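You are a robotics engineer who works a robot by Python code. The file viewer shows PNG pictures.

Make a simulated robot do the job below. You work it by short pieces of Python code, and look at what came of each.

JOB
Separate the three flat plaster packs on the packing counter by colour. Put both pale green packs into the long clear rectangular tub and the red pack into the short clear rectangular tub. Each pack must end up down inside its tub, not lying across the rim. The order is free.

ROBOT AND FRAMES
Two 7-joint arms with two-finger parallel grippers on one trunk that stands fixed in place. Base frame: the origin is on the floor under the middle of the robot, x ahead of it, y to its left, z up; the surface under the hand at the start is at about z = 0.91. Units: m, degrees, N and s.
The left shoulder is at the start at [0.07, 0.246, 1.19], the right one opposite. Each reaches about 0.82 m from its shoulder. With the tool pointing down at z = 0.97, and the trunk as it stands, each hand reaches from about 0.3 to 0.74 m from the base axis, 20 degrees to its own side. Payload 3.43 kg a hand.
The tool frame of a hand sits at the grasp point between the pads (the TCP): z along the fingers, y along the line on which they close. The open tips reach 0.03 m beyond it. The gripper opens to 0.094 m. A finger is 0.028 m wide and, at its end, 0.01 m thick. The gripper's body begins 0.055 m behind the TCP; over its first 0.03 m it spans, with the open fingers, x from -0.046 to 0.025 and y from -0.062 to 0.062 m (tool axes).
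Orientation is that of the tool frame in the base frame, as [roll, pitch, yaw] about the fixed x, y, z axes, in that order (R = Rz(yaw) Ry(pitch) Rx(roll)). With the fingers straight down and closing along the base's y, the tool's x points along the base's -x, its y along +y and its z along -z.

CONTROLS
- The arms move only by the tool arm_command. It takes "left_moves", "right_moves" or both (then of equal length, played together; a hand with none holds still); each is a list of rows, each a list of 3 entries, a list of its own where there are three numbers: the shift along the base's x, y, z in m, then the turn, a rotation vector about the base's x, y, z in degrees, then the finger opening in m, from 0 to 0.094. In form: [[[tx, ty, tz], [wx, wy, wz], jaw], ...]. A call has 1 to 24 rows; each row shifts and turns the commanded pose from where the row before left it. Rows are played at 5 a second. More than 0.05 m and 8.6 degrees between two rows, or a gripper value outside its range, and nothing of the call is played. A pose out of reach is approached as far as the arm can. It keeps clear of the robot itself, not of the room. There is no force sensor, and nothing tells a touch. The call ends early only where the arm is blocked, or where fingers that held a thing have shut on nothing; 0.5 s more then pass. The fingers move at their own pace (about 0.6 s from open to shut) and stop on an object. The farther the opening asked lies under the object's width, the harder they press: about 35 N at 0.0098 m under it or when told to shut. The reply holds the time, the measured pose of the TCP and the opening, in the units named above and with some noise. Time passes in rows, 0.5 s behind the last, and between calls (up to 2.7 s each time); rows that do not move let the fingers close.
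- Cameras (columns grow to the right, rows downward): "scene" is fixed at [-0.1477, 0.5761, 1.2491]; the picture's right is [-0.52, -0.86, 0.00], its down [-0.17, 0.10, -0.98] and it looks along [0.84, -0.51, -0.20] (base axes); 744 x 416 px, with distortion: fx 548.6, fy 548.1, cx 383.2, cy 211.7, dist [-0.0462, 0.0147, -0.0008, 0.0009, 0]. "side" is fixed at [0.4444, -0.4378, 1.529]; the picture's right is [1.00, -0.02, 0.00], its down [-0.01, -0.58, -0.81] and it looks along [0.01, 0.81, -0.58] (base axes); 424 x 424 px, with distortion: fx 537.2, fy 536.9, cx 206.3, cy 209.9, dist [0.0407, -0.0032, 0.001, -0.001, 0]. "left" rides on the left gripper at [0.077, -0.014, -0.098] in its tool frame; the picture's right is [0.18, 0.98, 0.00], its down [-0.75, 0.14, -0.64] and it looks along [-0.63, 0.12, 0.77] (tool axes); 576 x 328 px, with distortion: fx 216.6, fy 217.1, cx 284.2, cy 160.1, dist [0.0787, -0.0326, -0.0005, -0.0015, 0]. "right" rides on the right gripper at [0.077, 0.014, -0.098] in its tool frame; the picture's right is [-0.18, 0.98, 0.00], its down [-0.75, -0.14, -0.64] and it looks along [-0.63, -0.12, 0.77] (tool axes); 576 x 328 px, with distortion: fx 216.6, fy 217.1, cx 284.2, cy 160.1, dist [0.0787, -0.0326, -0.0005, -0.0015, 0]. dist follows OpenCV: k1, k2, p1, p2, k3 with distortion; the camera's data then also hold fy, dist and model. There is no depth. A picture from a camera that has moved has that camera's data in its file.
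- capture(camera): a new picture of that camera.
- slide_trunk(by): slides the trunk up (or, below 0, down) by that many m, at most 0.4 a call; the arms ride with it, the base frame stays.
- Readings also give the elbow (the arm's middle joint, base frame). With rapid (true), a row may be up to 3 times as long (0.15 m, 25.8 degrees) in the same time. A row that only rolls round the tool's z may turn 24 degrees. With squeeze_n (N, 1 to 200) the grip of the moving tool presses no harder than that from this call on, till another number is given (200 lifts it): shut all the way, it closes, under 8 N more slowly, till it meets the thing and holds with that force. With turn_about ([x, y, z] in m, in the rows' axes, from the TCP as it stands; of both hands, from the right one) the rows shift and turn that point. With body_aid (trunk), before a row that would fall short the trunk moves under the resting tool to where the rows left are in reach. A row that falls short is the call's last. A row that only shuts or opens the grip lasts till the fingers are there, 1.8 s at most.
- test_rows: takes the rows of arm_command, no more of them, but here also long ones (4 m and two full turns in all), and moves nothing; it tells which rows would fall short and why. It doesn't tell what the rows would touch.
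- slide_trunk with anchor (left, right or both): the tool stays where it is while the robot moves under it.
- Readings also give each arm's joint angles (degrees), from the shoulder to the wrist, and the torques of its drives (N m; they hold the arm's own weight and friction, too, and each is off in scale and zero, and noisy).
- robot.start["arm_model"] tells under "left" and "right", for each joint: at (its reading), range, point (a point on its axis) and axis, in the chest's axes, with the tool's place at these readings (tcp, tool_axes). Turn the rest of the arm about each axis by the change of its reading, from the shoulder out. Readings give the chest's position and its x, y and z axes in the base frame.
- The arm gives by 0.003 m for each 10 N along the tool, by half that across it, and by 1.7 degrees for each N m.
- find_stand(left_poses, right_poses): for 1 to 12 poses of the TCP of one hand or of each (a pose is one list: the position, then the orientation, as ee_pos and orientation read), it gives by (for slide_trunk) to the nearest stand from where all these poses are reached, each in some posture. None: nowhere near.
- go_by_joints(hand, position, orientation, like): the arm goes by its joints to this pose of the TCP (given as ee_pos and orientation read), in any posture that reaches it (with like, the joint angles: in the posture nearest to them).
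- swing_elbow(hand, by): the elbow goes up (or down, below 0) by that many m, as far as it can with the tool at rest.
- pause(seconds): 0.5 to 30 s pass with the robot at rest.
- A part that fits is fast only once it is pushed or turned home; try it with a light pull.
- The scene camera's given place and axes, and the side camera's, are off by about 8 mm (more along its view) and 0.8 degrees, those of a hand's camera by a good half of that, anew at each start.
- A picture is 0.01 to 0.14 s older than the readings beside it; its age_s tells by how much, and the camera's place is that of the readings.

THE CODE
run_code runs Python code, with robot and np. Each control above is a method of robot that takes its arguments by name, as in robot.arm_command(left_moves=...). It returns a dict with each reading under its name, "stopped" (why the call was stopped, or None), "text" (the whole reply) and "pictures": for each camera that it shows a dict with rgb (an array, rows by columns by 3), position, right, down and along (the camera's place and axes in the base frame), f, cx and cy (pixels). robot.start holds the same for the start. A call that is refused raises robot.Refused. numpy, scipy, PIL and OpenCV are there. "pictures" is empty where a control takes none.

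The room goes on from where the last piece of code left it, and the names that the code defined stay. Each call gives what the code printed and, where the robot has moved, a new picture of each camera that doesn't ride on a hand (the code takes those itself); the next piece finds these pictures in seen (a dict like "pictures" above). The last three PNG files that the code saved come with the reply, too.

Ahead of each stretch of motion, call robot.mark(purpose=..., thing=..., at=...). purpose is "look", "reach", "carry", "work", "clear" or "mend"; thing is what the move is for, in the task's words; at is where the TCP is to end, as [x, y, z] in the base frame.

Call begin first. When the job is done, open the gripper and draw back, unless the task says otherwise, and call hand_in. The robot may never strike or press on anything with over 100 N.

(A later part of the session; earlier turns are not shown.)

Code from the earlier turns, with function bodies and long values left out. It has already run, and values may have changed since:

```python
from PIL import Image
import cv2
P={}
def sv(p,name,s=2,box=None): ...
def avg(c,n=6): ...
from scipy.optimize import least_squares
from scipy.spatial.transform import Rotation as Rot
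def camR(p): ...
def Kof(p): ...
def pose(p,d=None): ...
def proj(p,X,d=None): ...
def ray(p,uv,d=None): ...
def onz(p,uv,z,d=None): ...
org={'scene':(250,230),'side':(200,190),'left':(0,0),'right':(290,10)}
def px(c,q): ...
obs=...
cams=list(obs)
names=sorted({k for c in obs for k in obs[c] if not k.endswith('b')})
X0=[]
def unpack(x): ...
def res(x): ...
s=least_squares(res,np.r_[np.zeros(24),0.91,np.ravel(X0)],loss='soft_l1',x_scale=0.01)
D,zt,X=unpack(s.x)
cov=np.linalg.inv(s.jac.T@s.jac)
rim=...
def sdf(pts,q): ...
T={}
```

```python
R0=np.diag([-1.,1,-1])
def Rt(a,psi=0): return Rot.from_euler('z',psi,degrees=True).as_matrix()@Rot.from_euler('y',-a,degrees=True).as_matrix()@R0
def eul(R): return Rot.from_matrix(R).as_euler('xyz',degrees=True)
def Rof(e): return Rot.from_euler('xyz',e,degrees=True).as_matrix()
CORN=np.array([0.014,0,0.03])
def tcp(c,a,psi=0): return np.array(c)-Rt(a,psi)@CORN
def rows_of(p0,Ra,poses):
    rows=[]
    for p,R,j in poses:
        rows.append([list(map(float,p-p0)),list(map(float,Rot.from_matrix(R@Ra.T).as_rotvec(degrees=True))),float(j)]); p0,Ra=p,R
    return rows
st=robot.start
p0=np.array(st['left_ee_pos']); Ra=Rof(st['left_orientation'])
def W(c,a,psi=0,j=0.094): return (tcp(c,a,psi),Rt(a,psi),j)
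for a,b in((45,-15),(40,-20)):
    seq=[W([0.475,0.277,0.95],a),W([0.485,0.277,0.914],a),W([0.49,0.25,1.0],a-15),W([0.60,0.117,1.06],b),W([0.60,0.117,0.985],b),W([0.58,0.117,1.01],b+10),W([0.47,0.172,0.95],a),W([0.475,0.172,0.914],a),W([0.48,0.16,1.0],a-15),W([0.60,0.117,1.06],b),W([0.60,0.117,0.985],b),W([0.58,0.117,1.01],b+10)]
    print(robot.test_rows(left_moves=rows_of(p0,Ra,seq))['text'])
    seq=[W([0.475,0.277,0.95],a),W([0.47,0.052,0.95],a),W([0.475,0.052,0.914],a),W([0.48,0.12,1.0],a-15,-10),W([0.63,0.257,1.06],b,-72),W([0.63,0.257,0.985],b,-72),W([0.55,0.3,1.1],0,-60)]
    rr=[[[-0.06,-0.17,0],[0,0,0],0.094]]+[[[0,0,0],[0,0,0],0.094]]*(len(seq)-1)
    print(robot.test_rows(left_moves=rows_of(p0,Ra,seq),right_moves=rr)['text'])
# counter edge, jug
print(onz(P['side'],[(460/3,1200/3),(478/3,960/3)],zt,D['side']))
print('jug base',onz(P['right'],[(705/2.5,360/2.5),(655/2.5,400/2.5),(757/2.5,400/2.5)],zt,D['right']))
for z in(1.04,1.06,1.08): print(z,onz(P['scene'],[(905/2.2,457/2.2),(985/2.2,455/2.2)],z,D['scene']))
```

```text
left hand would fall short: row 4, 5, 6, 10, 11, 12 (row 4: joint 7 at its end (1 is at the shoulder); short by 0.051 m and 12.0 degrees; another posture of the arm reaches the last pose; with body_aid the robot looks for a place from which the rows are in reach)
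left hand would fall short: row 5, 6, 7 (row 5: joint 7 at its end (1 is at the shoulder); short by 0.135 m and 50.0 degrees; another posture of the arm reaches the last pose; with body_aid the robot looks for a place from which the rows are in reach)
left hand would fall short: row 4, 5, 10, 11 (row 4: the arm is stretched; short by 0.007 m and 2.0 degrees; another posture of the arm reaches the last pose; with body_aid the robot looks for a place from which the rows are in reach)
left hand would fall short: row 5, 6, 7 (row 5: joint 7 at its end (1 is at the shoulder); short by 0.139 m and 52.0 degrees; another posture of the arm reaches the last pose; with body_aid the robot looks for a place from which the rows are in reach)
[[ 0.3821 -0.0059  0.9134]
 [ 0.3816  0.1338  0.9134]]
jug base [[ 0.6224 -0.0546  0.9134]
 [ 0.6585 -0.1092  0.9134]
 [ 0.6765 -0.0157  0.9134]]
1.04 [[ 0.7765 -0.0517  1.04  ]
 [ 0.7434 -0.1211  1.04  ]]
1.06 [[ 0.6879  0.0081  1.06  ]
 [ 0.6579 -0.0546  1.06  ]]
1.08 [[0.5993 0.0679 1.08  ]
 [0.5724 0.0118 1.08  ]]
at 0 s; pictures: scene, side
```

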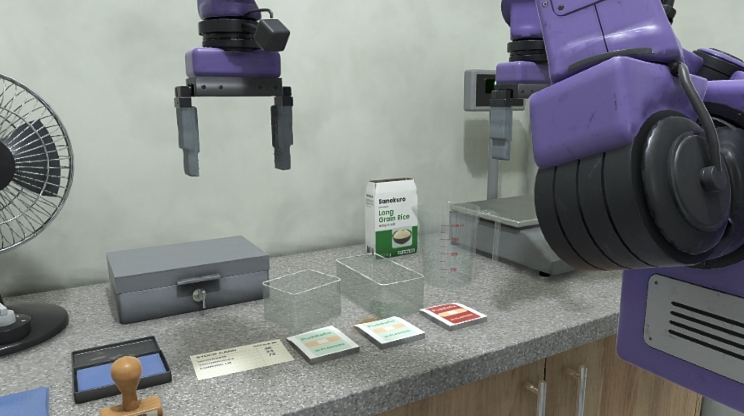

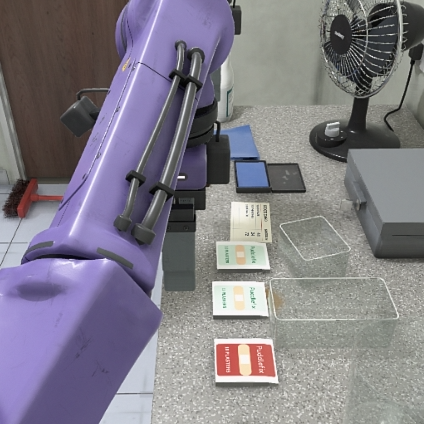

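```python
M=st['arm_model']['left']; Q0=np.array(M['at']); LIM=np.array(M['range'])
def fk(q,chest=np.array([0.0004,0.0002,1.1898]),M=M):
    R=np.eye(3); t=np.zeros(3); pts=[]
    for i in range(7):
        a=np.array(M['axis'][i]); a=a/np.linalg.norm(a); p=np.array(M['point'][i]); pts.append(R@p+t+chest)
        Ri=Rot.from_rotvec(a*np.radians(q[i]-M['at'][i])).as_matrix()
        t=t+R@(p-Ri@p); R=R@Ri
    return R@np.array(M['tcp'])+t+chest, R@np.array(M['tool_axes']).T, np.array(pts)
def swiv(pts):
    s,e,w=pts[1],pts[3],pts[5]; n=(w-s)/np.linalg.norm(w-s); up=np.array([0,0,1.])-n[2]*n; up/=np.linalg.norm(up); lf=np.cross(up,n)
    return np.degrees(np.arctan2((e-s)@lf,(e-s)@up))
def ik(p,R,sw,q,dz=0):
    ch=np.array([0.0004,0.0002,1.1898+dz])
    def f(q):
        a,b,pts=fk(q,ch); return np.r_[(a-p)*100,Rot.from_matrix(b@R.T).as_rotvec()*20,(swiv(pts)-sw)*0.05]
    s=least_squares(f,q,method='lm'); return s.x,s.cost,fk(s.x,ch)[2]
print('start swivel',swiv(fk(Q0)[2]))
def interp(a,b,n):
    rv=Rot.from_matrix(b[1]@a[1].T).as_rotvec()
    return [(a[0]+(b[0]-a[0])*u,Rot.from_rotvec(rv*u).as_matrix()@a[1]) for u in np.linspace(0,1,n+1)[1:]]
a,b=45,-12
seq=[W([0.485,0.277,0.914],a),W([0.60,0.117,1.06],b),W([0.60,0.117,0.985],b),W([0.475,0.172,0.914],a),W([0.60,0.117,1.0],b),W([0.475,0.052,0.914],a),W([0.63,0.257,1.06],b,-72),W([0.63,0.257,0.985],b,-72)]
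for sw in(20,40,60):
    q=Q0.copy(); cur=(p0,Ra); s0=swiv(fk(Q0)[2]); print('sw',sw)
    for w in seq:
        for i,(p,R) in enumerate(interp(cur,w,6)):
            q,c,pts=ik(p,R,s0+(sw-s0)*(i+1)/6,q)
        s0=sw; cur=w; print(np.round(q),round(c,3),pts[3],pts[5])
```

```text
start swivel -17.90769438359027
sw 20
[145.  23.  -1. 136.  -5.  43. -39.] 0.0 [0.2466 0.3607 1.3911] [0.3393 0.277  1.0795]
[ 117.   -4.   24.   38.  127.  113. -199.] 0.0 [0.3387 0.2134 1.2971] [0.6594 0.1169 1.2723]
[ 112.   -4.   23.   43.  132.  101. -193.] 0.0 [0.3474 0.2152 1.273 ] [0.6594 0.1169 1.1973]
[140.   9.  18. 136.  14.  52. -42.] 0.0 [0.2767 0.2847 1.3914] [0.3293 0.172  1.0795]
[ 113.   -4.   23.   42.  131.  103. -194.] 0.0 [0.3454 0.2154 1.2792] [0.6594 0.1169 1.2123]
[136.  -7.  35. 125.  37.  54. -47.] 0.0 [0.2853 0.1963 1.3794] [0.3293 0.052  1.0795]
[ 125.    6.   20.   53.  119.   98. -267.] 0.0 [0.324  0.2644 1.3312] [0.6483 0.2005 1.2723]
[ 119.    6.   20.   56.  122.   87. -260.] 0.0 [0.3369 0.2659 1.3047] [0.6483 0.2005 1.1973]
sw 40
[ 144.   43.    5.  136. -151.  -47.  137.] 0.0 [0.2195 0.4405 1.3471] [0.3393 0.2769 1.0794]
[ 113.    2.   43.   38.    4. -117.   63.] 0.0 [0.3453 0.2348 1.2843] [0.6594 0.1169 1.2723]
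[ 108.    3.   42.   42.   -3. -105.   57.] 0.0 [0.353  0.24   1.2582] [0.6594 0.1169 1.1973]
[ 132.   27.   25.  136. -133.  -62.  148.] 0.0 [0.2822 0.3689 1.3473] [0.3293 0.1719 1.0794]
[ 109.    3.   42.   42.   -2. -107.   58.] 0.0 [0.3514 0.2399 1.2646] [0.6594 0.1169 1.2123]
[ 125.    8.   42.  125. -113.  -70.  153.] 0.0 [0.3206 0.2676 1.3366] [0.3293 0.0519 1.0794]
[ 120.   14.   39.   53.  -17. -105.  -17.] 0.0 [0.3294 0.2975 1.312 ] [0.6484 0.2005 1.2723]
[114.  15.  38.  56. -24. -95. -19.] 0.0 [0.34   0.3013 1.284 ] [0.6484 0.2005 1.1973]
sw 60
[ 139.   62.   13.  136. -141.  -54.  116.] 0.0 [0.1853 0.4982 1.2796] [0.3393 0.2769 1.0794]
[ 108.    6.   62.   38.  -11. -123.   71.] 0.0 [0.3514 0.2504 1.2647] [0.6594 0.1169 1.2723]
[ 102.    7.   61.   42.  -19. -112.   65.] 0.0 [0.3574 0.2584 1.2357] [0.6594 0.1169 1.1973]
[ 120.   44.   37.  136. -130.  -72.  134.] 0.0 [0.2725 0.4353 1.2798] [0.3293 0.1719 1.0794]
[ 103.    7.   61.   42.  -18. -114.   67.] 0.0 [0.3562 0.2581 1.2422] [0.6594 0.1169 1.2123]
[ 111.   21.   53.  125. -114.  -84.  145.] 0.0 [0.3376 0.3275 1.2711] [0.3293 0.0519 1.0794]
[ 112.   20.   59.   53.  -30. -115.   -8.] 0.0 [0.3355 0.3219 1.2828] [0.6483 0.2005 1.2723]
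[ 106.   21.   58.   56.  -38. -105.  -11.] 0.0 [0.3425 0.3277 1.2525] [0.6483 0.2005 1.1973]
at 0 s; pictures: none, as the robot has not moved
```

```python
w1=W([0.47,0.279,0.99],36)
q1,c,pts=ik(w1[0],w1[1],52,np.array([140,55,10,130,-120,-50,105.])); print(q1,c,pts[3])
for u in np.linspace(0,1,11):
    p,R,pts=fk(Q0+(q1-Q0)*u); print(p,R[:,2],R[:,1],pts[3])
print(w1[0],eul(w1[1]))
```

```text
[ 164.9112   52.394     5.7402  137.6351 -103.7991  -45.96     91.8304] 4.3053517930302796e-27 [0.1453 0.4739 1.3551]
[0.4603 0.4001 1.2055] [ 0.0006  0.0004 -1.    ] [-0.0005  1.      0.0004] [0.1824 0.2218 1.4573]
[0.4329 0.4235 1.1642] [-0.1274  0.0618 -0.9899] [-0.1049  0.9916  0.0754] [0.1824 0.2506 1.4584]
[0.4104 0.4402 1.1277] [-0.2187  0.1332 -0.9667] [-0.1546  0.9734  0.1691] [0.1814 0.2793 1.4568]
[0.3951 0.4505 1.0954] [-0.2615  0.2117 -0.9417] [-0.1632  0.9519  0.2593] [0.1794 0.3077 1.4526]
[0.3887 0.4539 1.0666] [-0.2494  0.2874 -0.9248] [-0.1499  0.932   0.3301] [0.1767 0.3353 1.4457]
[0.3911 0.449  1.0413] [-0.1821  0.3462 -0.9203] [-0.1317  0.919   0.3717] [0.1731 0.3621 1.4364]
[0.4013 0.4344 1.0204] [-0.0659  0.3723 -0.9258] [-0.118   0.9184  0.3777] [0.1687 0.3877 1.4245]
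[0.4171 0.4092 1.0058] [ 0.0872  0.353  -0.9316] [-0.1086  0.9329  0.3433] [0.1637 0.4118 1.4103]
[0.4353 0.3735 0.9999] [ 0.2603  0.2817 -0.9235] [-0.0944  0.9593  0.266 ] [0.1581 0.4344 1.3939]
[0.4521 0.3291 1.005 ] [ 0.4338  0.1605 -0.8866] [-0.0622  0.987   0.1482] [0.1519 0.4552 1.3755]
[0.4637 0.279  1.0225] [ 0.5878 -0.     -0.809 ] [0. 1. 0.] [0.1453 0.4739 1.3551]
[0.4637 0.279  1.0225] [180.  36. 180.]
at 0 s; pictures: none, as the robot has not moved
```

```python
w1=W([0.472,0.278,0.98],42)
q1,c,pts=ik(w1[0],w1[1],52,q1); print(q1,c,pts[3])
low=min((fk(Q0+(q1-Q0)*u)[0]+fk(Q0+(q1-Q0)*u)[1]@np.array([x,y,0.03]))[2] for u in np.linspace(0,1,41) for x in(-.014,.014) for y in(-.057,.057)); print('lowest tip',low)
assert low>0.935
robot.mark(purpose='reach',thing='first pale green pack',at=list(map(float,tcp([0.484,0.2775,0.915],45))))
r=robot.go_by_joints(hand='left',position=list(map(float,w1[0])),orientation=list(map(float,eul(w1[1]))),like=list(map(float,q1)))
print(r['text'])
def avg(c,n=5):
    ps=[robot.capture(camera=c) for i in range(n)]
    p=dict(ps[-1]['pictures'][c])
    for k in('rgb','position','right','down','along'): p[k]=np.mean([np.asarray(q['pictures'][c][k]).astype(float) for q in ps],0)
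    p['reading']={k:v for k,v in ps[-1].items() if k!='pictures'}
    return p
L1=avg('left'); S1=avg('scene'); D1=avg('side'); r1=r; print(L1['reading'].keys()); sv(L1,'l.png',2.5)
```

```text
[ 163.2374   53.1813    2.9875  140.6489 -122.0976  -46.3129  106.1035] 2.298830836712908e-27 [0.149  0.4772 1.3487]
lowest tip 0.9379692274823205
t: 3.8
left_ee_pos: [0.4634, 0.2774, 1.0113]
left_orientation: [-180.0, 41.7, -179.8]
left_opening: 0.0941
left_joint angles: [163.0, 53.3, 3.4, 140.4, -121.4, -46.6, 105.7]
left_joint torques: [9.35, -5.65, 7.78, -2.77, -0.54, -0.09, -0.03]
left_elbow: [0.1486, 0.475, 1.3455]
right_ee_pos: [0.4247, -0.0145, 1.2019]
right_orientation: [-179.9, 0.1, 180.0]
right_opening: 0.094
right_joint angles: [108.0, 20.5, 103.2, 94.5, 57.4, 137.0, -152.9]
right_joint torques: [15.7, -1.18, 7.35, -3.24, 0.0, 0.14, 0.08]
right_elbow: [0.3388, -0.319, 1.2826]
trunk travel left (down, up): [-0.77, 0.07]
chest position: [0.0004, 0.0002, 1.1895]
chest axes: [[1.0, 0.0, -0.0001], [0.0, 1.0, -0.0001], [0.0001, 0.0001, 1.0]]
dict_keys(['stopped', 'text', 'taken'])
at 4 s; pictures: scene, side, l.png
```

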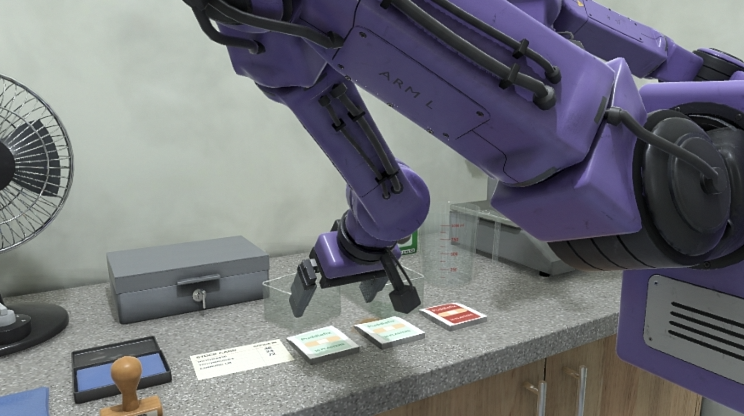

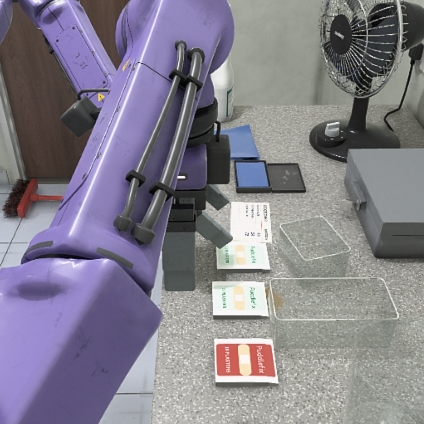

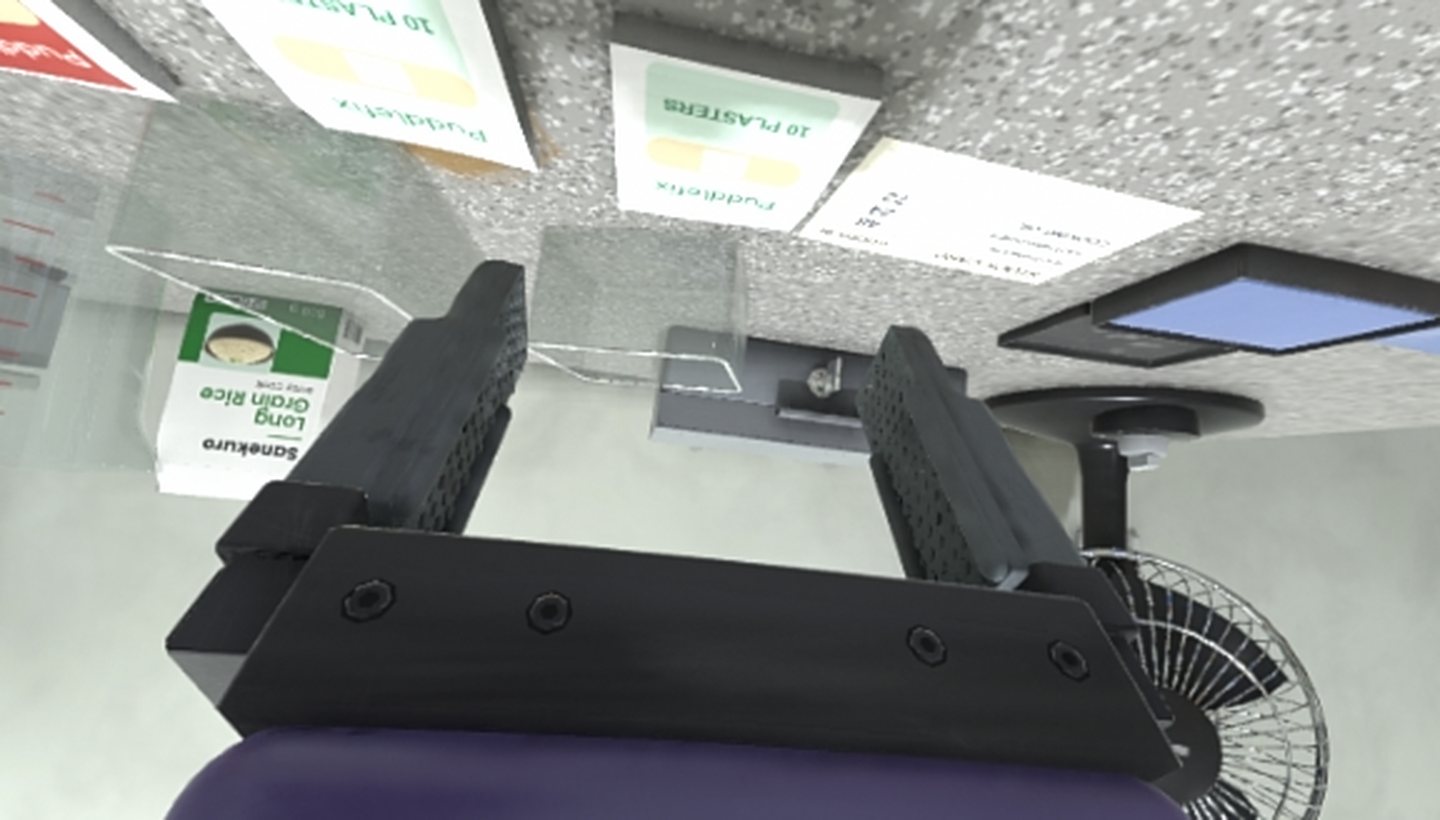

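```python
from PIL import ImageDraw
def ov(p,d,name,s,box,pts=(),lines=()):
    im=Image.fromarray(np.asarray(p['rgb']).astype(np.uint8)).crop(box); im=im.resize((int(im.width*s),int(im.height*s)),Image.LANCZOS); dr=ImageDraw.Draw(im)
    f=lambda X:(proj(p,np.array(X,float),d)+0.5-np.array(box[:2]))*s
    if len(pts):
        for u in f(pts): dr.ellipse([u[0]-2.5,u[1]-2.5,u[0]+2.5,u[1]+2.5],fill='red')
    for l in lines: dr.line([tuple(u) for u in f(l)],fill='magenta',width=1)
    im.save(name)
def hand(r): return np.array(r['left_ee_pos']),Rof(r['left_orientation'])
def fing(p,R,j):
    return [np.array([p+R@np.array([x,s*j/2,z]) for x,z in((.014,0),(.014,.03),(-.014,.03),(-.014,0))]) for s in(-1,1)]
h1=hand(r1); allp=[X[n] for n in names]+[np.r_[X[n][:2],zt] for n in('Anl','Anr')]
ov(L1,D['left'],'l.png',5,(170,0,490,170),allp,fing(*h1,0.094))
ov(S1,D['scene'],'sc.png',10,(270,250,430,370),allp,fing(*h1,0.094))
ov(D1,D['side'],'s.png',10,(155,170,285,300),allp,fing(*h1,0.094)+fing(np.array(r1['right_ee_pos']),Rof(r1['right_orientation']),0.094))
```

```text
at 4 s; pictures: l.png, sc.png, s.png
```

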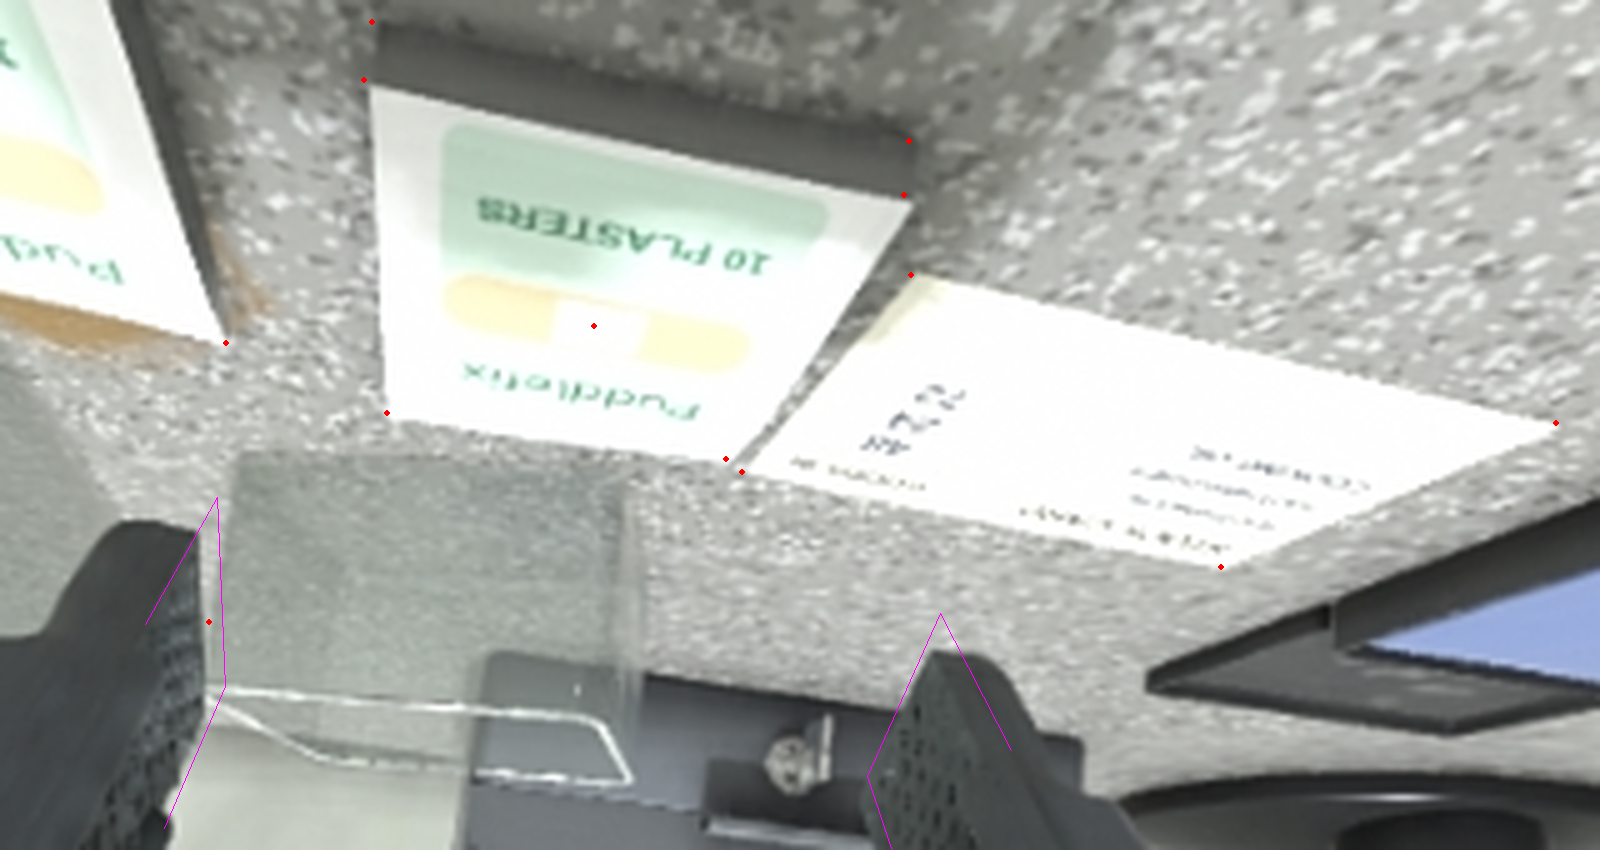

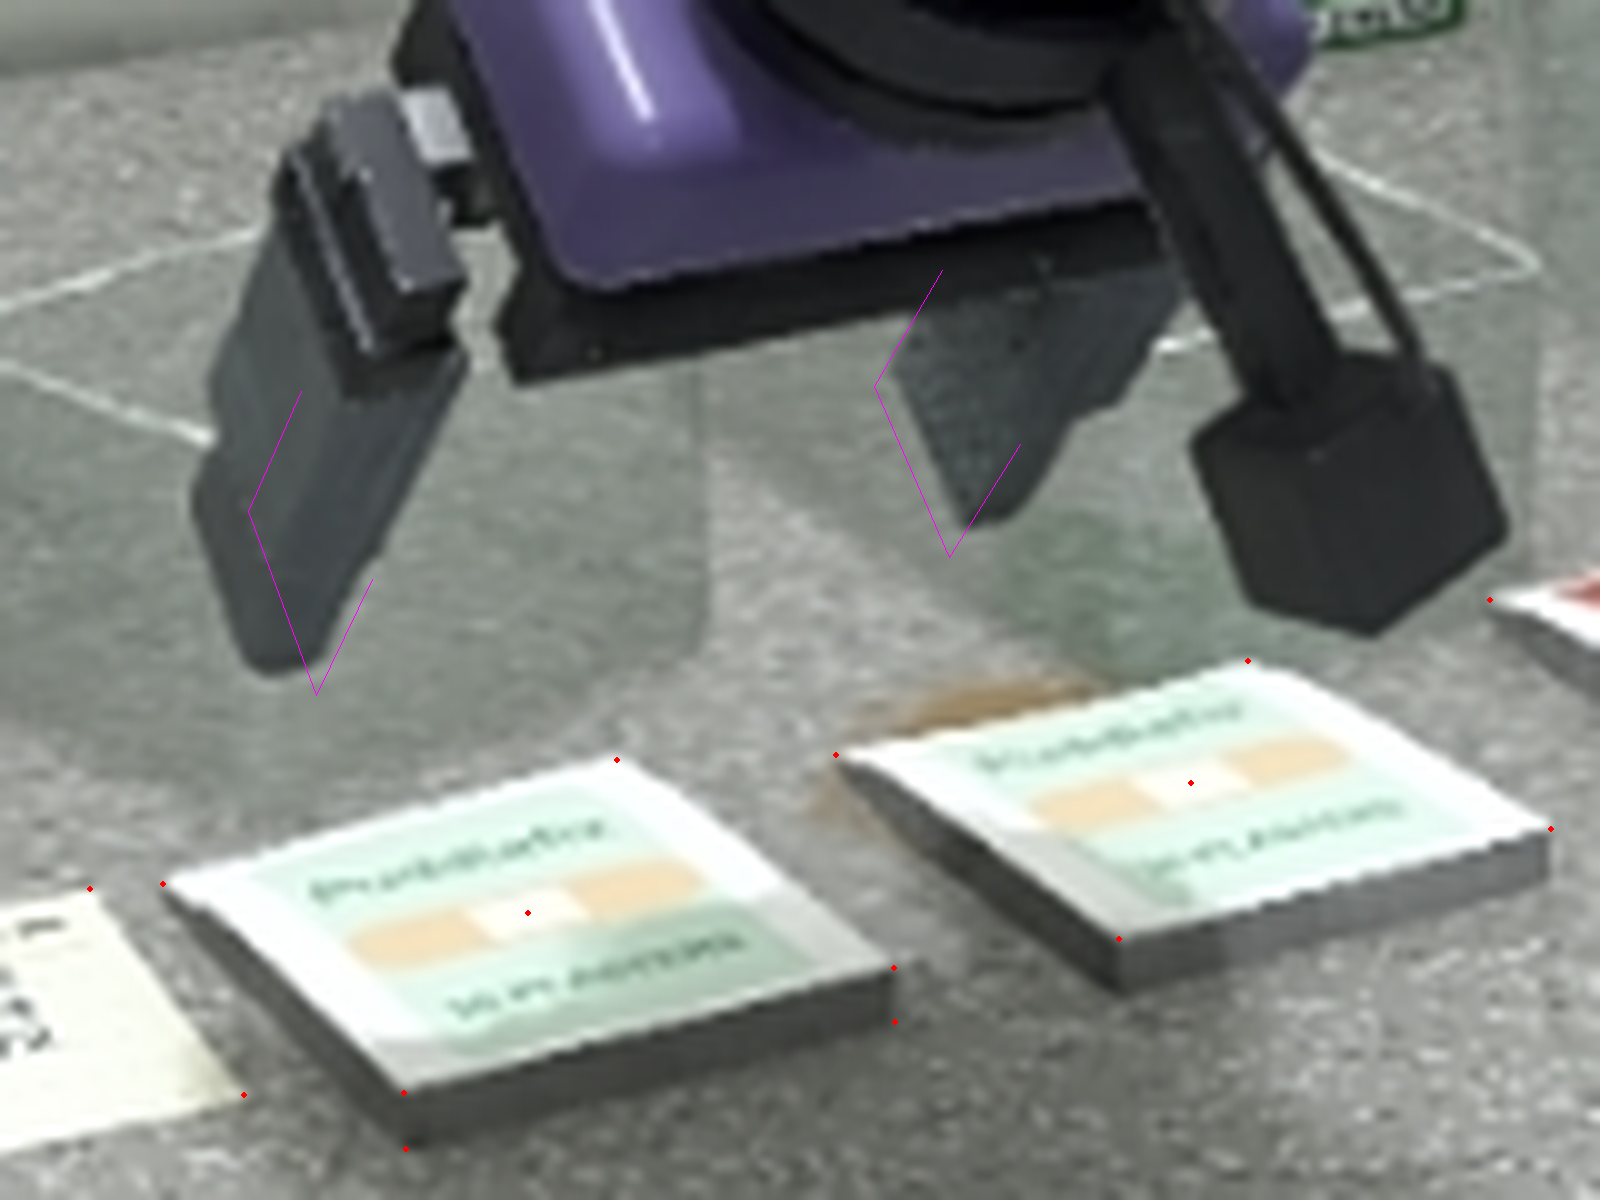

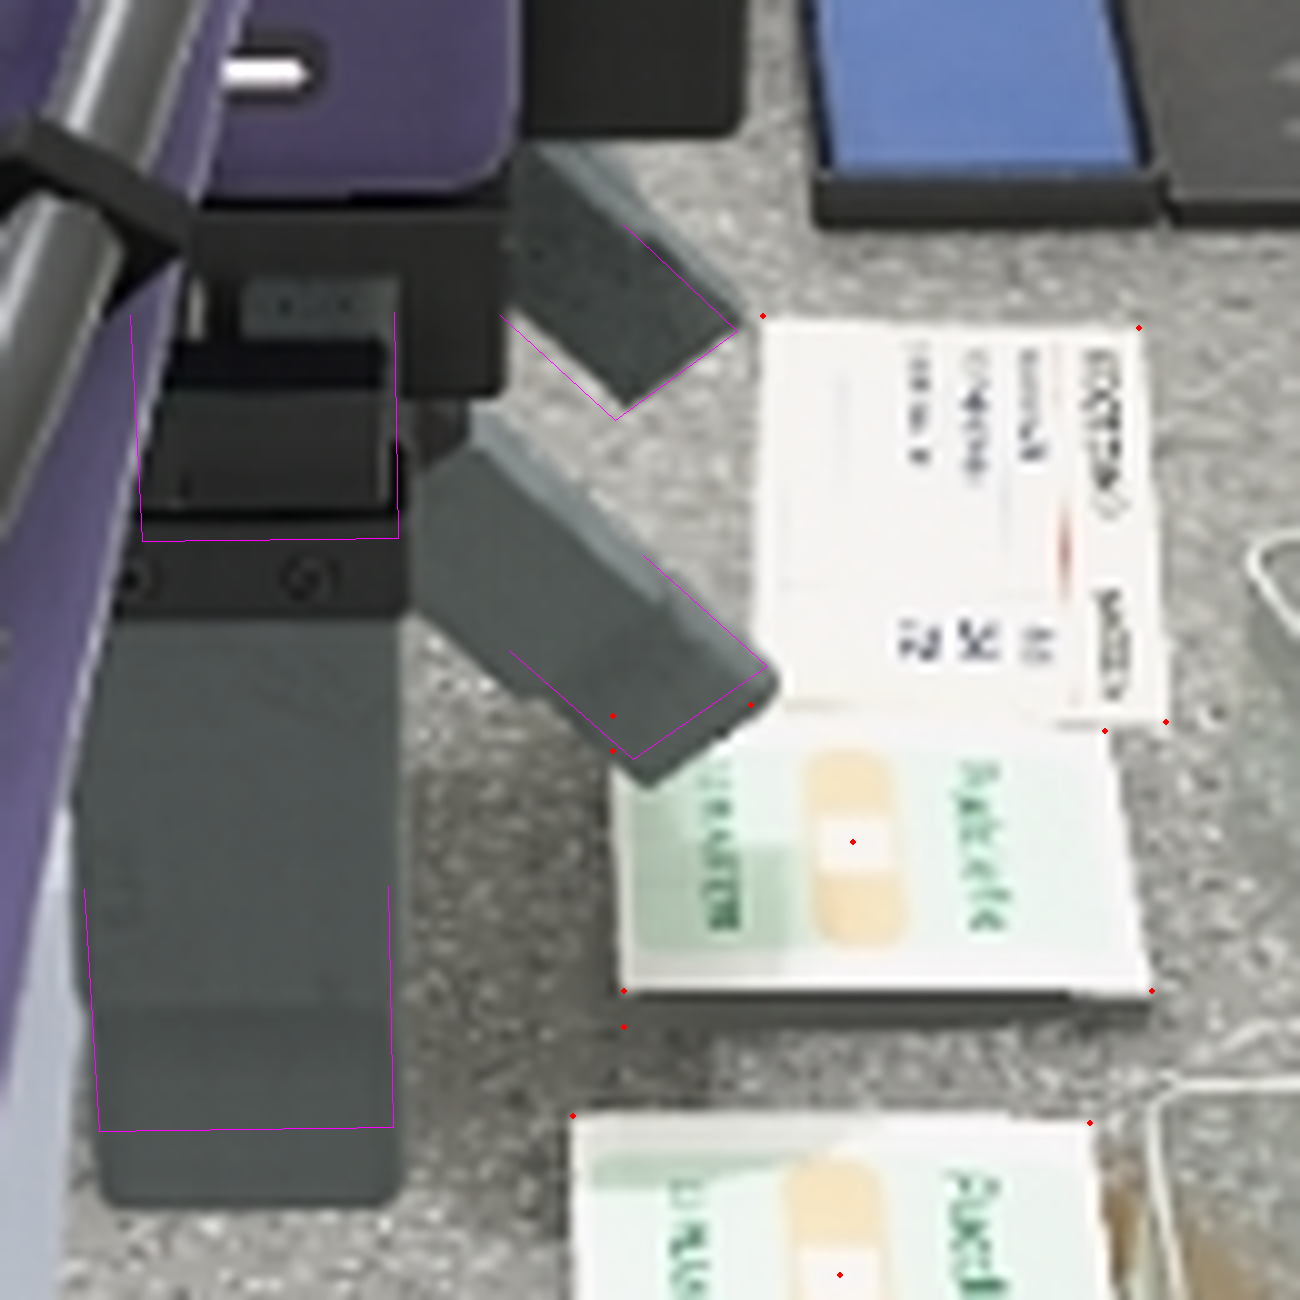

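```python
def Z(d,s,o): return {k:np.array(v,float)/s+np.array(o)-0.5 for k,v in d.items()}
views=[dict(c=c,p=P[c],o={k:px(c,v) for k,v in obs[c].items()},h=None) for c in cams]
views.append(dict(c='left',p=L1,h=(*h1,0.094),o={**Z(dict(Anr=(369,86),Anl=(911,203),Anrb=(378,25),Anlb=(915,146),Afr=(388,415),Afl=(728,462),Ac=(598,329),Bfl=(228,343),Cnr=(913,274),Cfr=(745,472),Cnl=(1558,427),Cfl=(1222,568),Frp=(198,531),Frm=(206,712),Flp=(932,650),Flm=(860,800)),5,(170,0)),**Z(dict(Rfl=(178,101),Bc=(375,72)),2.5,(0,0))}))
views.append(dict(c='scene',p=S1,h=(*h1,0.094),o=Z(dict(Frp=(966,528),Frm=(892,366),Flp=(322,662)),10,(270,250))))
views.append(dict(c='side',p=D1,h=(*h1,0.094),o=Z(dict(Flp=(623,408),Flm=(741,327)),10,(155,170))))
def bundle():
    global D,zt,X,FP
    nm=names; N=25+3*len(nm)
    def rs(x,v=False):
        D,zt,X=unpack(x); hw,tl,dj=x[N:N+3]; r=[(hw-0.0135)/0.001,(tl-0.03)/0.0006,dj/0.0007]
        for V in views:
            pts=[]
            for n in V['o']:
                if n[0]=='F':
                    p,R,j=V['h']; pts.append(p+R@np.array([hw*(1 if n[2]=='p' else -1),(j/2+dj)*(1 if n[1]=='l' else -1),tl]))
                else: pts.append(X[n] if n in X else np.r_[X[n[:-1]][:2],zt])
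            e=proj(V['p'],np.array(pts),D[V['c']])-np.array(list(V['o'].values()))
            if v: print(V['c'],{n:tuple(np.round(k,1).tolist()) for n,k in zip(V['o'],e) if abs(k).max()>0.7})
            r+=list((e/0.4).ravel())
        for c in cams:
            k=1 if c in('scene','side') else 0.55
            r+=list(D[c][:3]/(0.005*k))+list(D[c][3:]/np.radians(0.5*k))
        for n in nm:
            if n[0]=='C': r.append((X[n][2]-zt-0.0004)/0.0003)
        return np.array(r)
    x0=np.r_[np.concatenate([D[c] for c in cams]),zt,np.concatenate([X[n] for n in nm]),0.0135,0.03,0]
    s=least_squares(rs,x0,loss='soft_l1',x_scale=0.01); D,zt,X=unpack(s.x); FP=s.x[N:]; cov=np.linalg.inv(s.jac.T@s.jac); rs(s.x,True)
    print('zt',zt,np.sqrt(cov[24,24]),'finger',FP)
    for c in cams: print(c,D[c][:3],np.degrees(D[c][3:]))
    for n in nm: print(n,X[n])
bundle()
for k in T:
    f=lambda q:np.concatenate([sdf(onz(P[c],[px(c,u) for u in rim[k][c]],q[5],D[c]),q) for c in cams])
    s2=least_squares(f,T[k],x_scale=0.01); T[k]=s2.x; print(k,s2.x,np.degrees(s2.x[2]),np.std(s2.fun))
```

```text
scene {}
side {'Afl': (-0.2, 0.7)}
left {}
right {}
left {'Bc': (0.7, 0.1)}
scene {}
side {}
zt 0.9101195337112014 0.0005180269198415287 finger [0.0135 0.0297 0.0007]
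scene [ 0.0015  0.0021 -0.0078] [-0.2413  0.0754 -0.328 ]
side [0.0017 0.0049 0.0004] [-0.0735  0.3025  0.1397]
left [-0.0002 -0.0061 -0.0002] [ 0.4201 -0.1805 -0.4275]
right [0.0048 0.0015 0.0002] [-0.066  -0.0906 -0.1803]
Ac [0.5125 0.2795 0.9196]
Afl [0.5606 0.316  0.9145]
Afr [0.5608 0.2421 0.9176]
Anl [0.4718 0.3165 0.9185]
Anr [0.4717 0.2426 0.9186]
Bc [0.5036 0.1735 0.9188]
Bfl [0.5473 0.2116 0.916 ]
Bfr [0.547  0.1369 0.9159]
Bnl [0.4623 0.2114 0.9188]
Bnr [0.4623 0.1374 0.9182]
Cfl [0.5814 0.4493 0.9106]
Cfr [0.5725 0.3231 0.9105]
Cnl [0.5059 0.4548 0.9103]
Cnr [0.4974 0.3285 0.9102]
Rc [0.5045 0.0532 0.9188]
Rfl [0.5472 0.0899 0.9162]
Rfr [0.5474 0.0161 0.9144]
Rnl [0.4627 0.0905 0.9183]
Rnr [0.4631 0.0164 0.9178]
L [ 0.6326  0.1184 -0.0064  0.0852  0.0416  0.972 ] -0.36436455566434484 0.0008531552588362584
S [0.6321 0.2597 1.8824 0.0504 0.0418 0.9722] 107.85193988983723 0.0008868682763934244
at 4 s; pictures: none, as the robot has not moved
```

```python
from scipy.interpolate import PchipInterpolator
CORN=np.array([0.0135,0,0.0297])
def path(wps,step=0.035,ang=7.0,nmin=3,ease=0.25):
    # wps rows: cx,cy,cz,a,psi,jaw ; returns states sampled at rows (eased)
    w=np.array(wps,float); 
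    def dist(u,v): return max(np.linalg.norm(tcp(u[:3],u[3],u[4])-tcp(v[:3],v[3],v[4]))/step,np.degrees(Rot.from_matrix(Rt(u[3],u[4])@Rt(v[3],v[4]).T).magnitude())/ang,1e-6)
    t=np.r_[0,np.cumsum([dist(w[i],w[i+1]) for i in range(len(w)-1)])]; f=PchipInterpolator(t,w)
    tt=np.linspace(0,t[-1],200); ww=f(tt); s=np.r_[0,np.cumsum([dist(ww[i],ww[i+1]) for i in range(199)])]
    n=nmin
    while True:
        v=np.minimum(1,np.minimum((np.arange(n)+1)/2.5,(n-np.arange(n)-0.4)/3.5))
        if v.sum()>=s[-1]: break
        n+=1
    return f(np.interp(np.cumsum(v)/v.sum()*s[-1],s,tt))
def SW(s): return W(s[:3],s[3],s[4],min(0.094,max(0,s[5])))
def mk(cur,states): return rows_of(cur[0],cur[1],[SW(s) for s in states])
def state(r):
    p,R=hand(r); c=p+R@CORN; psi=np.degrees(np.arctan2(-R[0,1],R[1,1])); z=Rot.from_euler('z',-psi,degrees=True).apply(R[:,2])
    return np.r_[c,np.degrees(np.arctan2(z[0],-z[2])),psi,r['left_opening'],np.degrees(np.arcsin(R[2,1]))]
print(state(r1))
a,b=45,-12
gA=[0.4828,0.2795,0.9113,a,0,.094]; gB=[0.473,0.1744,0.9113,a,0,.094]; gR=[0.4735,0.0534,0.9113,a,0,.094]
up=[0.60,0.1184,1.055,b,0,.094]; dn=[0.60,0.1184,0.982,b,0,.094]
seq=[gA,[0.485,0.27,0.97,38,0,.094],[0.54,0.17,1.05,10,0,.094],up,dn,[0.56,0.125,1.01,5,0,.094],[0.48,0.172,0.96,40,0,.094],gB,[0.47,0.174,0.96,40,0,.094],[0.52,0.15,1.05,12,0,.094],up,dn,[0.56,0.11,1.01,5,0,.094],[0.48,0.055,0.96,40,0,.094],gR,[0.47,0.06,0.97,38,0,.094],[0.53,0.2,1.06,12,-35,.094],[0.633,0.265,1.055,b,-72,.094],[0.633,0.265,0.982,b,-72,.094],[0.6,0.3,1.08,0,-70,.094]]
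rr=[[[-0.04,-0.16,0],[0,0,0],0.094]]+[[[0,0,0],[0,0,0],0.094]]*(len(seq)-1)
t=robot.test_rows(left_moves=mk(h1,seq),right_moves=rr); print({k:v for k,v in t.items() if k!='pictures'})
```

```text
[ 0.4731  0.2774  0.9801 41.7     0.2     0.0941 -0.    ]
{'stopped': None, 'text': 'every row is in reach', 'every row is in reach': ''}
at 4 s; pictures: scene, side
```

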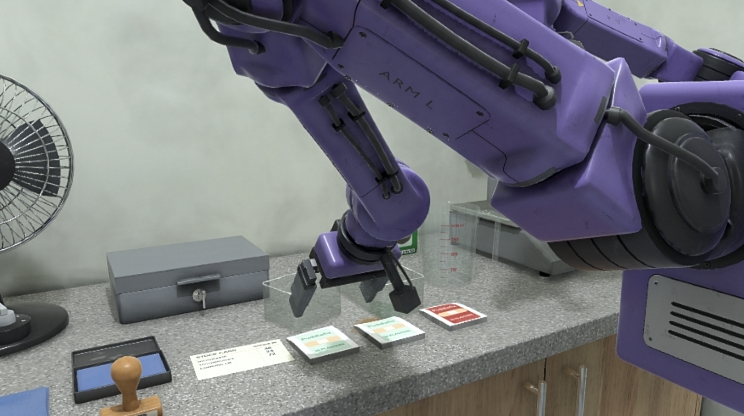

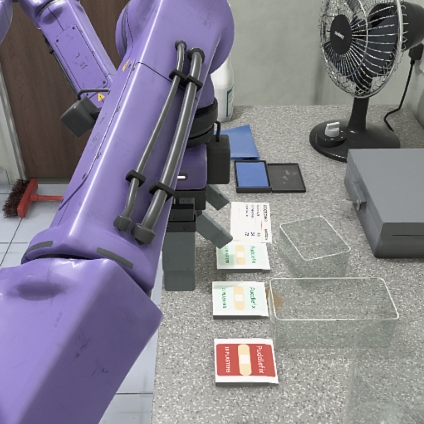

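```python
s0=state(r1)[:6]; s0[5]=0.094
g=[0.4828,0.2795,0.9125,45,0,0.09]
S=path([s0,[0.481,0.2795,0.94,45,0,0.09],g],step=0.016)
rows=mk(h1,S); n=len(rows); v=np.sin(np.pi*(np.arange(n)+0.7)/(n+0.4)); v/=v.sum()
rr=[[[float(-0.04*k),float(-0.16*k),0],[0,0,0],0.094] for k in v]
print(n,robot.test_rows(left_moves=rows,right_moves=rr)['text'])
robot.mark(purpose='reach',thing='first pale green pack',at=list(map(float,SW(g)[0])))
r=robot.arm_command(left_moves=rows,right_moves=rr); cur=SW(g); cs=np.array(g); print(r['text']); print(state(r))
L2=avg('left'); S2=avg('scene'); D2=avg('side'); r2=r; h2=hand(r)
def fing(p,R,j):
    return [np.array([p+R@np.array([x,s*(j/2+0.0007),z]) for x,z in((.0135,0),(.0135,.0297),(-.0135,.0297),(-.0135,0))]) for s in(-1,1)]
allp=[X[n] for n in names if n[0]!='R']+[np.r_[X[n][:2],zt] for n in('Anl','Anr')]
ov(L2,D['left'],'l.png',5,(140,40,460,210),allp,fing(*h2,r['left_opening']))
ov(S2,D['scene'],'sc.png',8,(260,260,440,390),allp,fing(*h2,r['left_opening']))
ov(D2,D['side'],'s.png',8,(155,190,285,320),allp,fing(*h2,r['left_opening']))
```

```text
7 every row is in reach
t: 5.7
left_ee_pos: [0.4702, 0.281, 0.9431]
left_orientation: [-179.8, 45.2, -179.8]
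left_opening: 0.0903
left_joint angles: [140.3, 61.6, 11.4, 136.2, -143.5, -53.5, 117.4]
left_joint torques: [10.42, -5.8, 8.54, 0.21, -0.52, -0.27, -0.04]
left_elbow: [0.1821, 0.4978, 1.2817]
right_ee_pos: [0.3824, -0.1759, 1.2023]
right_orientation: [180.0, 0.1, -179.9]
right_opening: 0.094
right_joint angles: [114.7, 53.3, 98.7, 117.1, 65.2, 137.4, -162.8]
right_joint torques: [12.28, -2.99, 6.08, -3.61, -0.08, 0.26, 0.03]
right_elbow: [0.2458, -0.4591, 1.278]
left joints allow a turn about the tool's z of: [330.0, -70.0]
right joints allow a turn about the tool's z of: [350.0, -10.0]
trunk travel left (down, up): [-0.77, 0.07]
chest position: [-0.0001, 0.0006, 1.191]
chest axes: [[1.0, 0.0, -0.0002], [0.0, 1.0, 0.0], [0.0002, 0.0, 1.0]]
[ 0.4818  0.2809  0.9126 45.2003  0.0581  0.0903 -0.1409]
at 6 s; pictures: scene, side, l.png, sc.png, s.png
```

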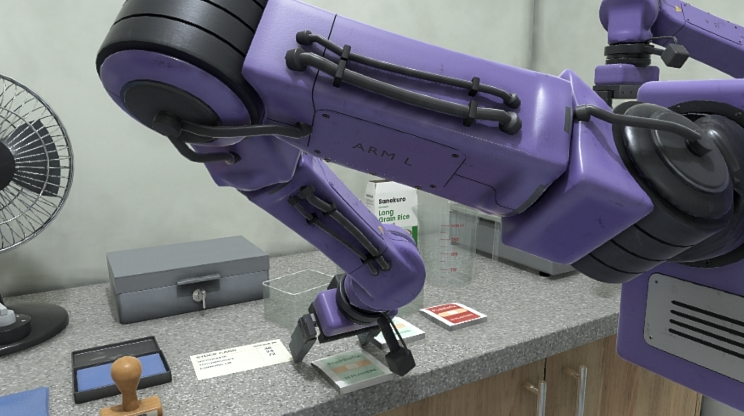

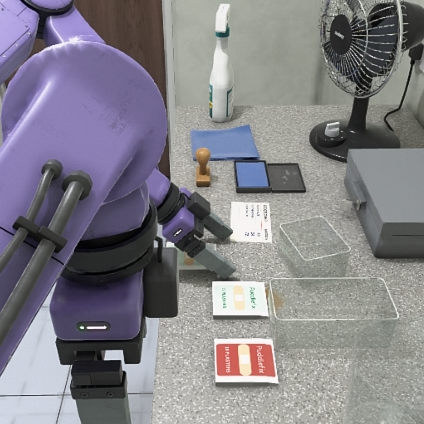

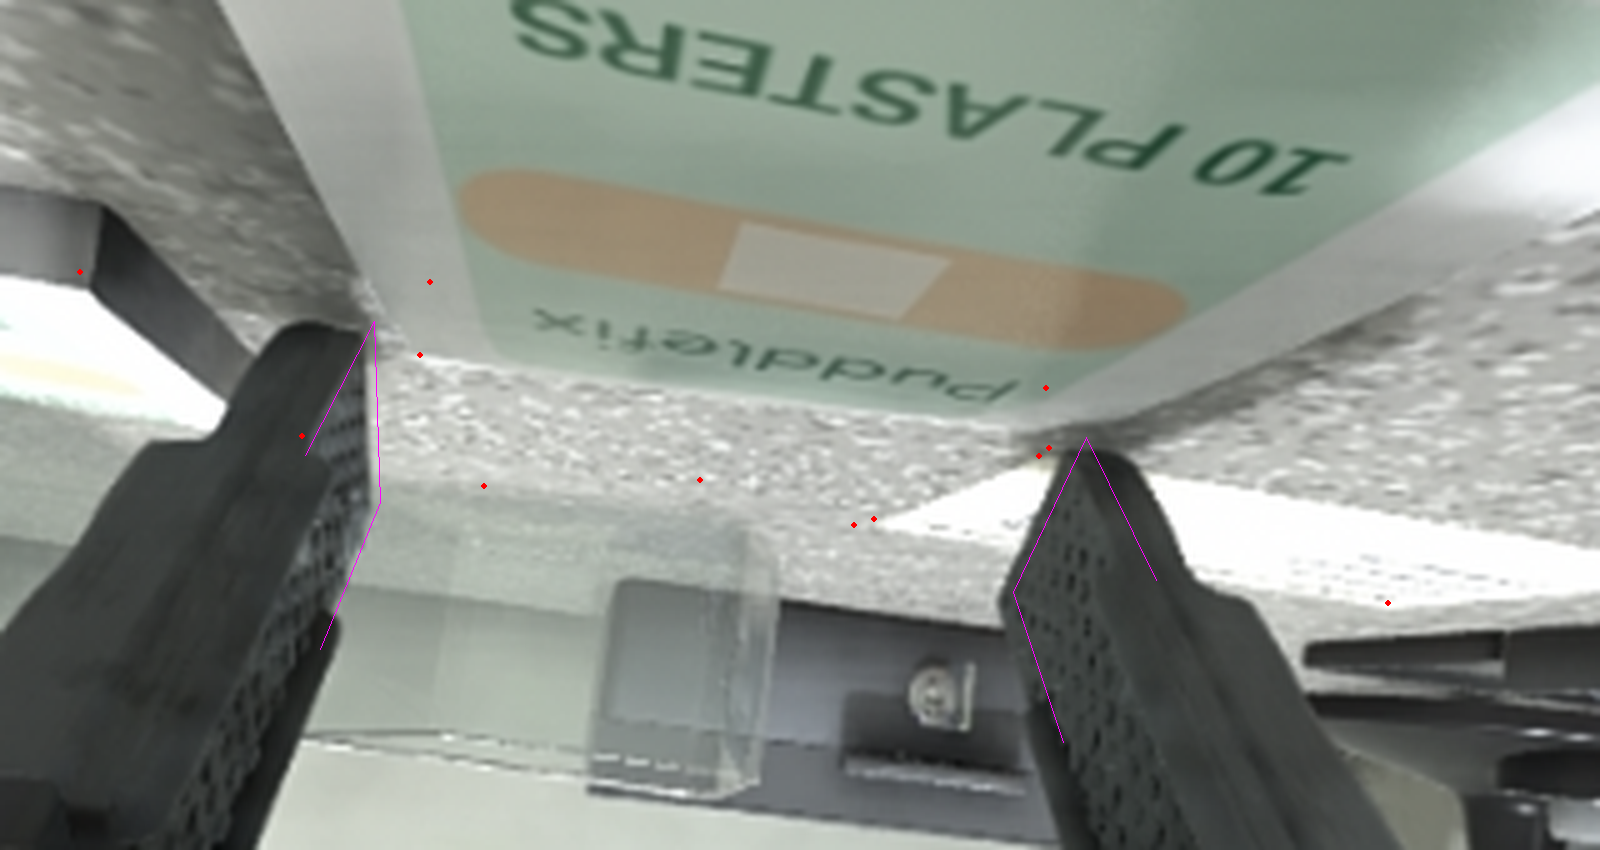

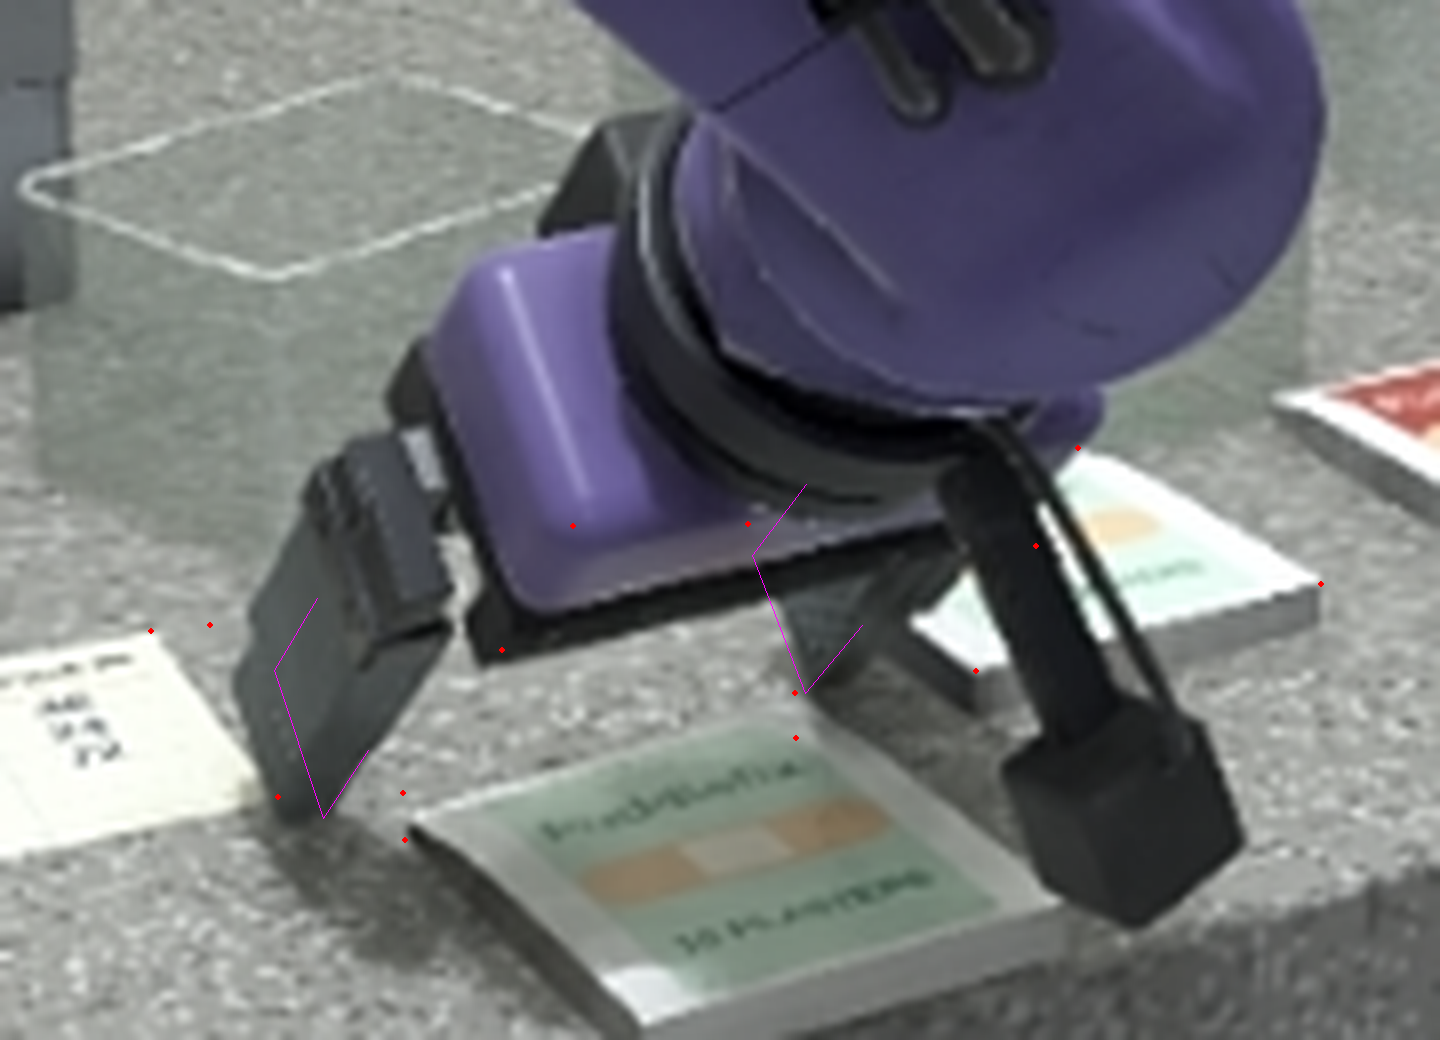

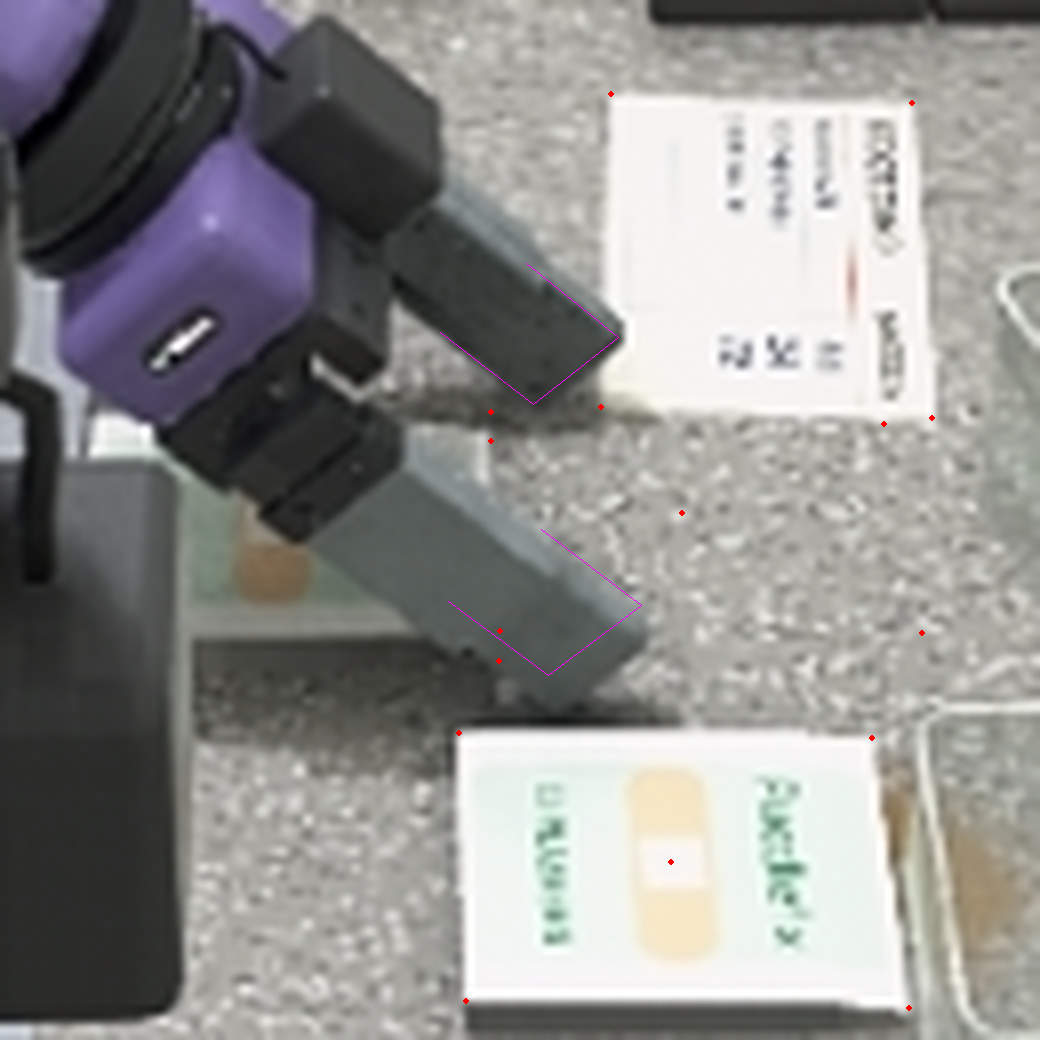

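```python
L2b=avg('left'); S2b=avg('scene')
print(np.abs(L2b['rgb']-L2['rgb']).mean())
sv(L2b,'l.png',2.5); sv(S2b,'sc.png',10,(290,320,430,410))
```

```text
4.921714092140921
at 6 s; pictures: l.png, sc.png
```

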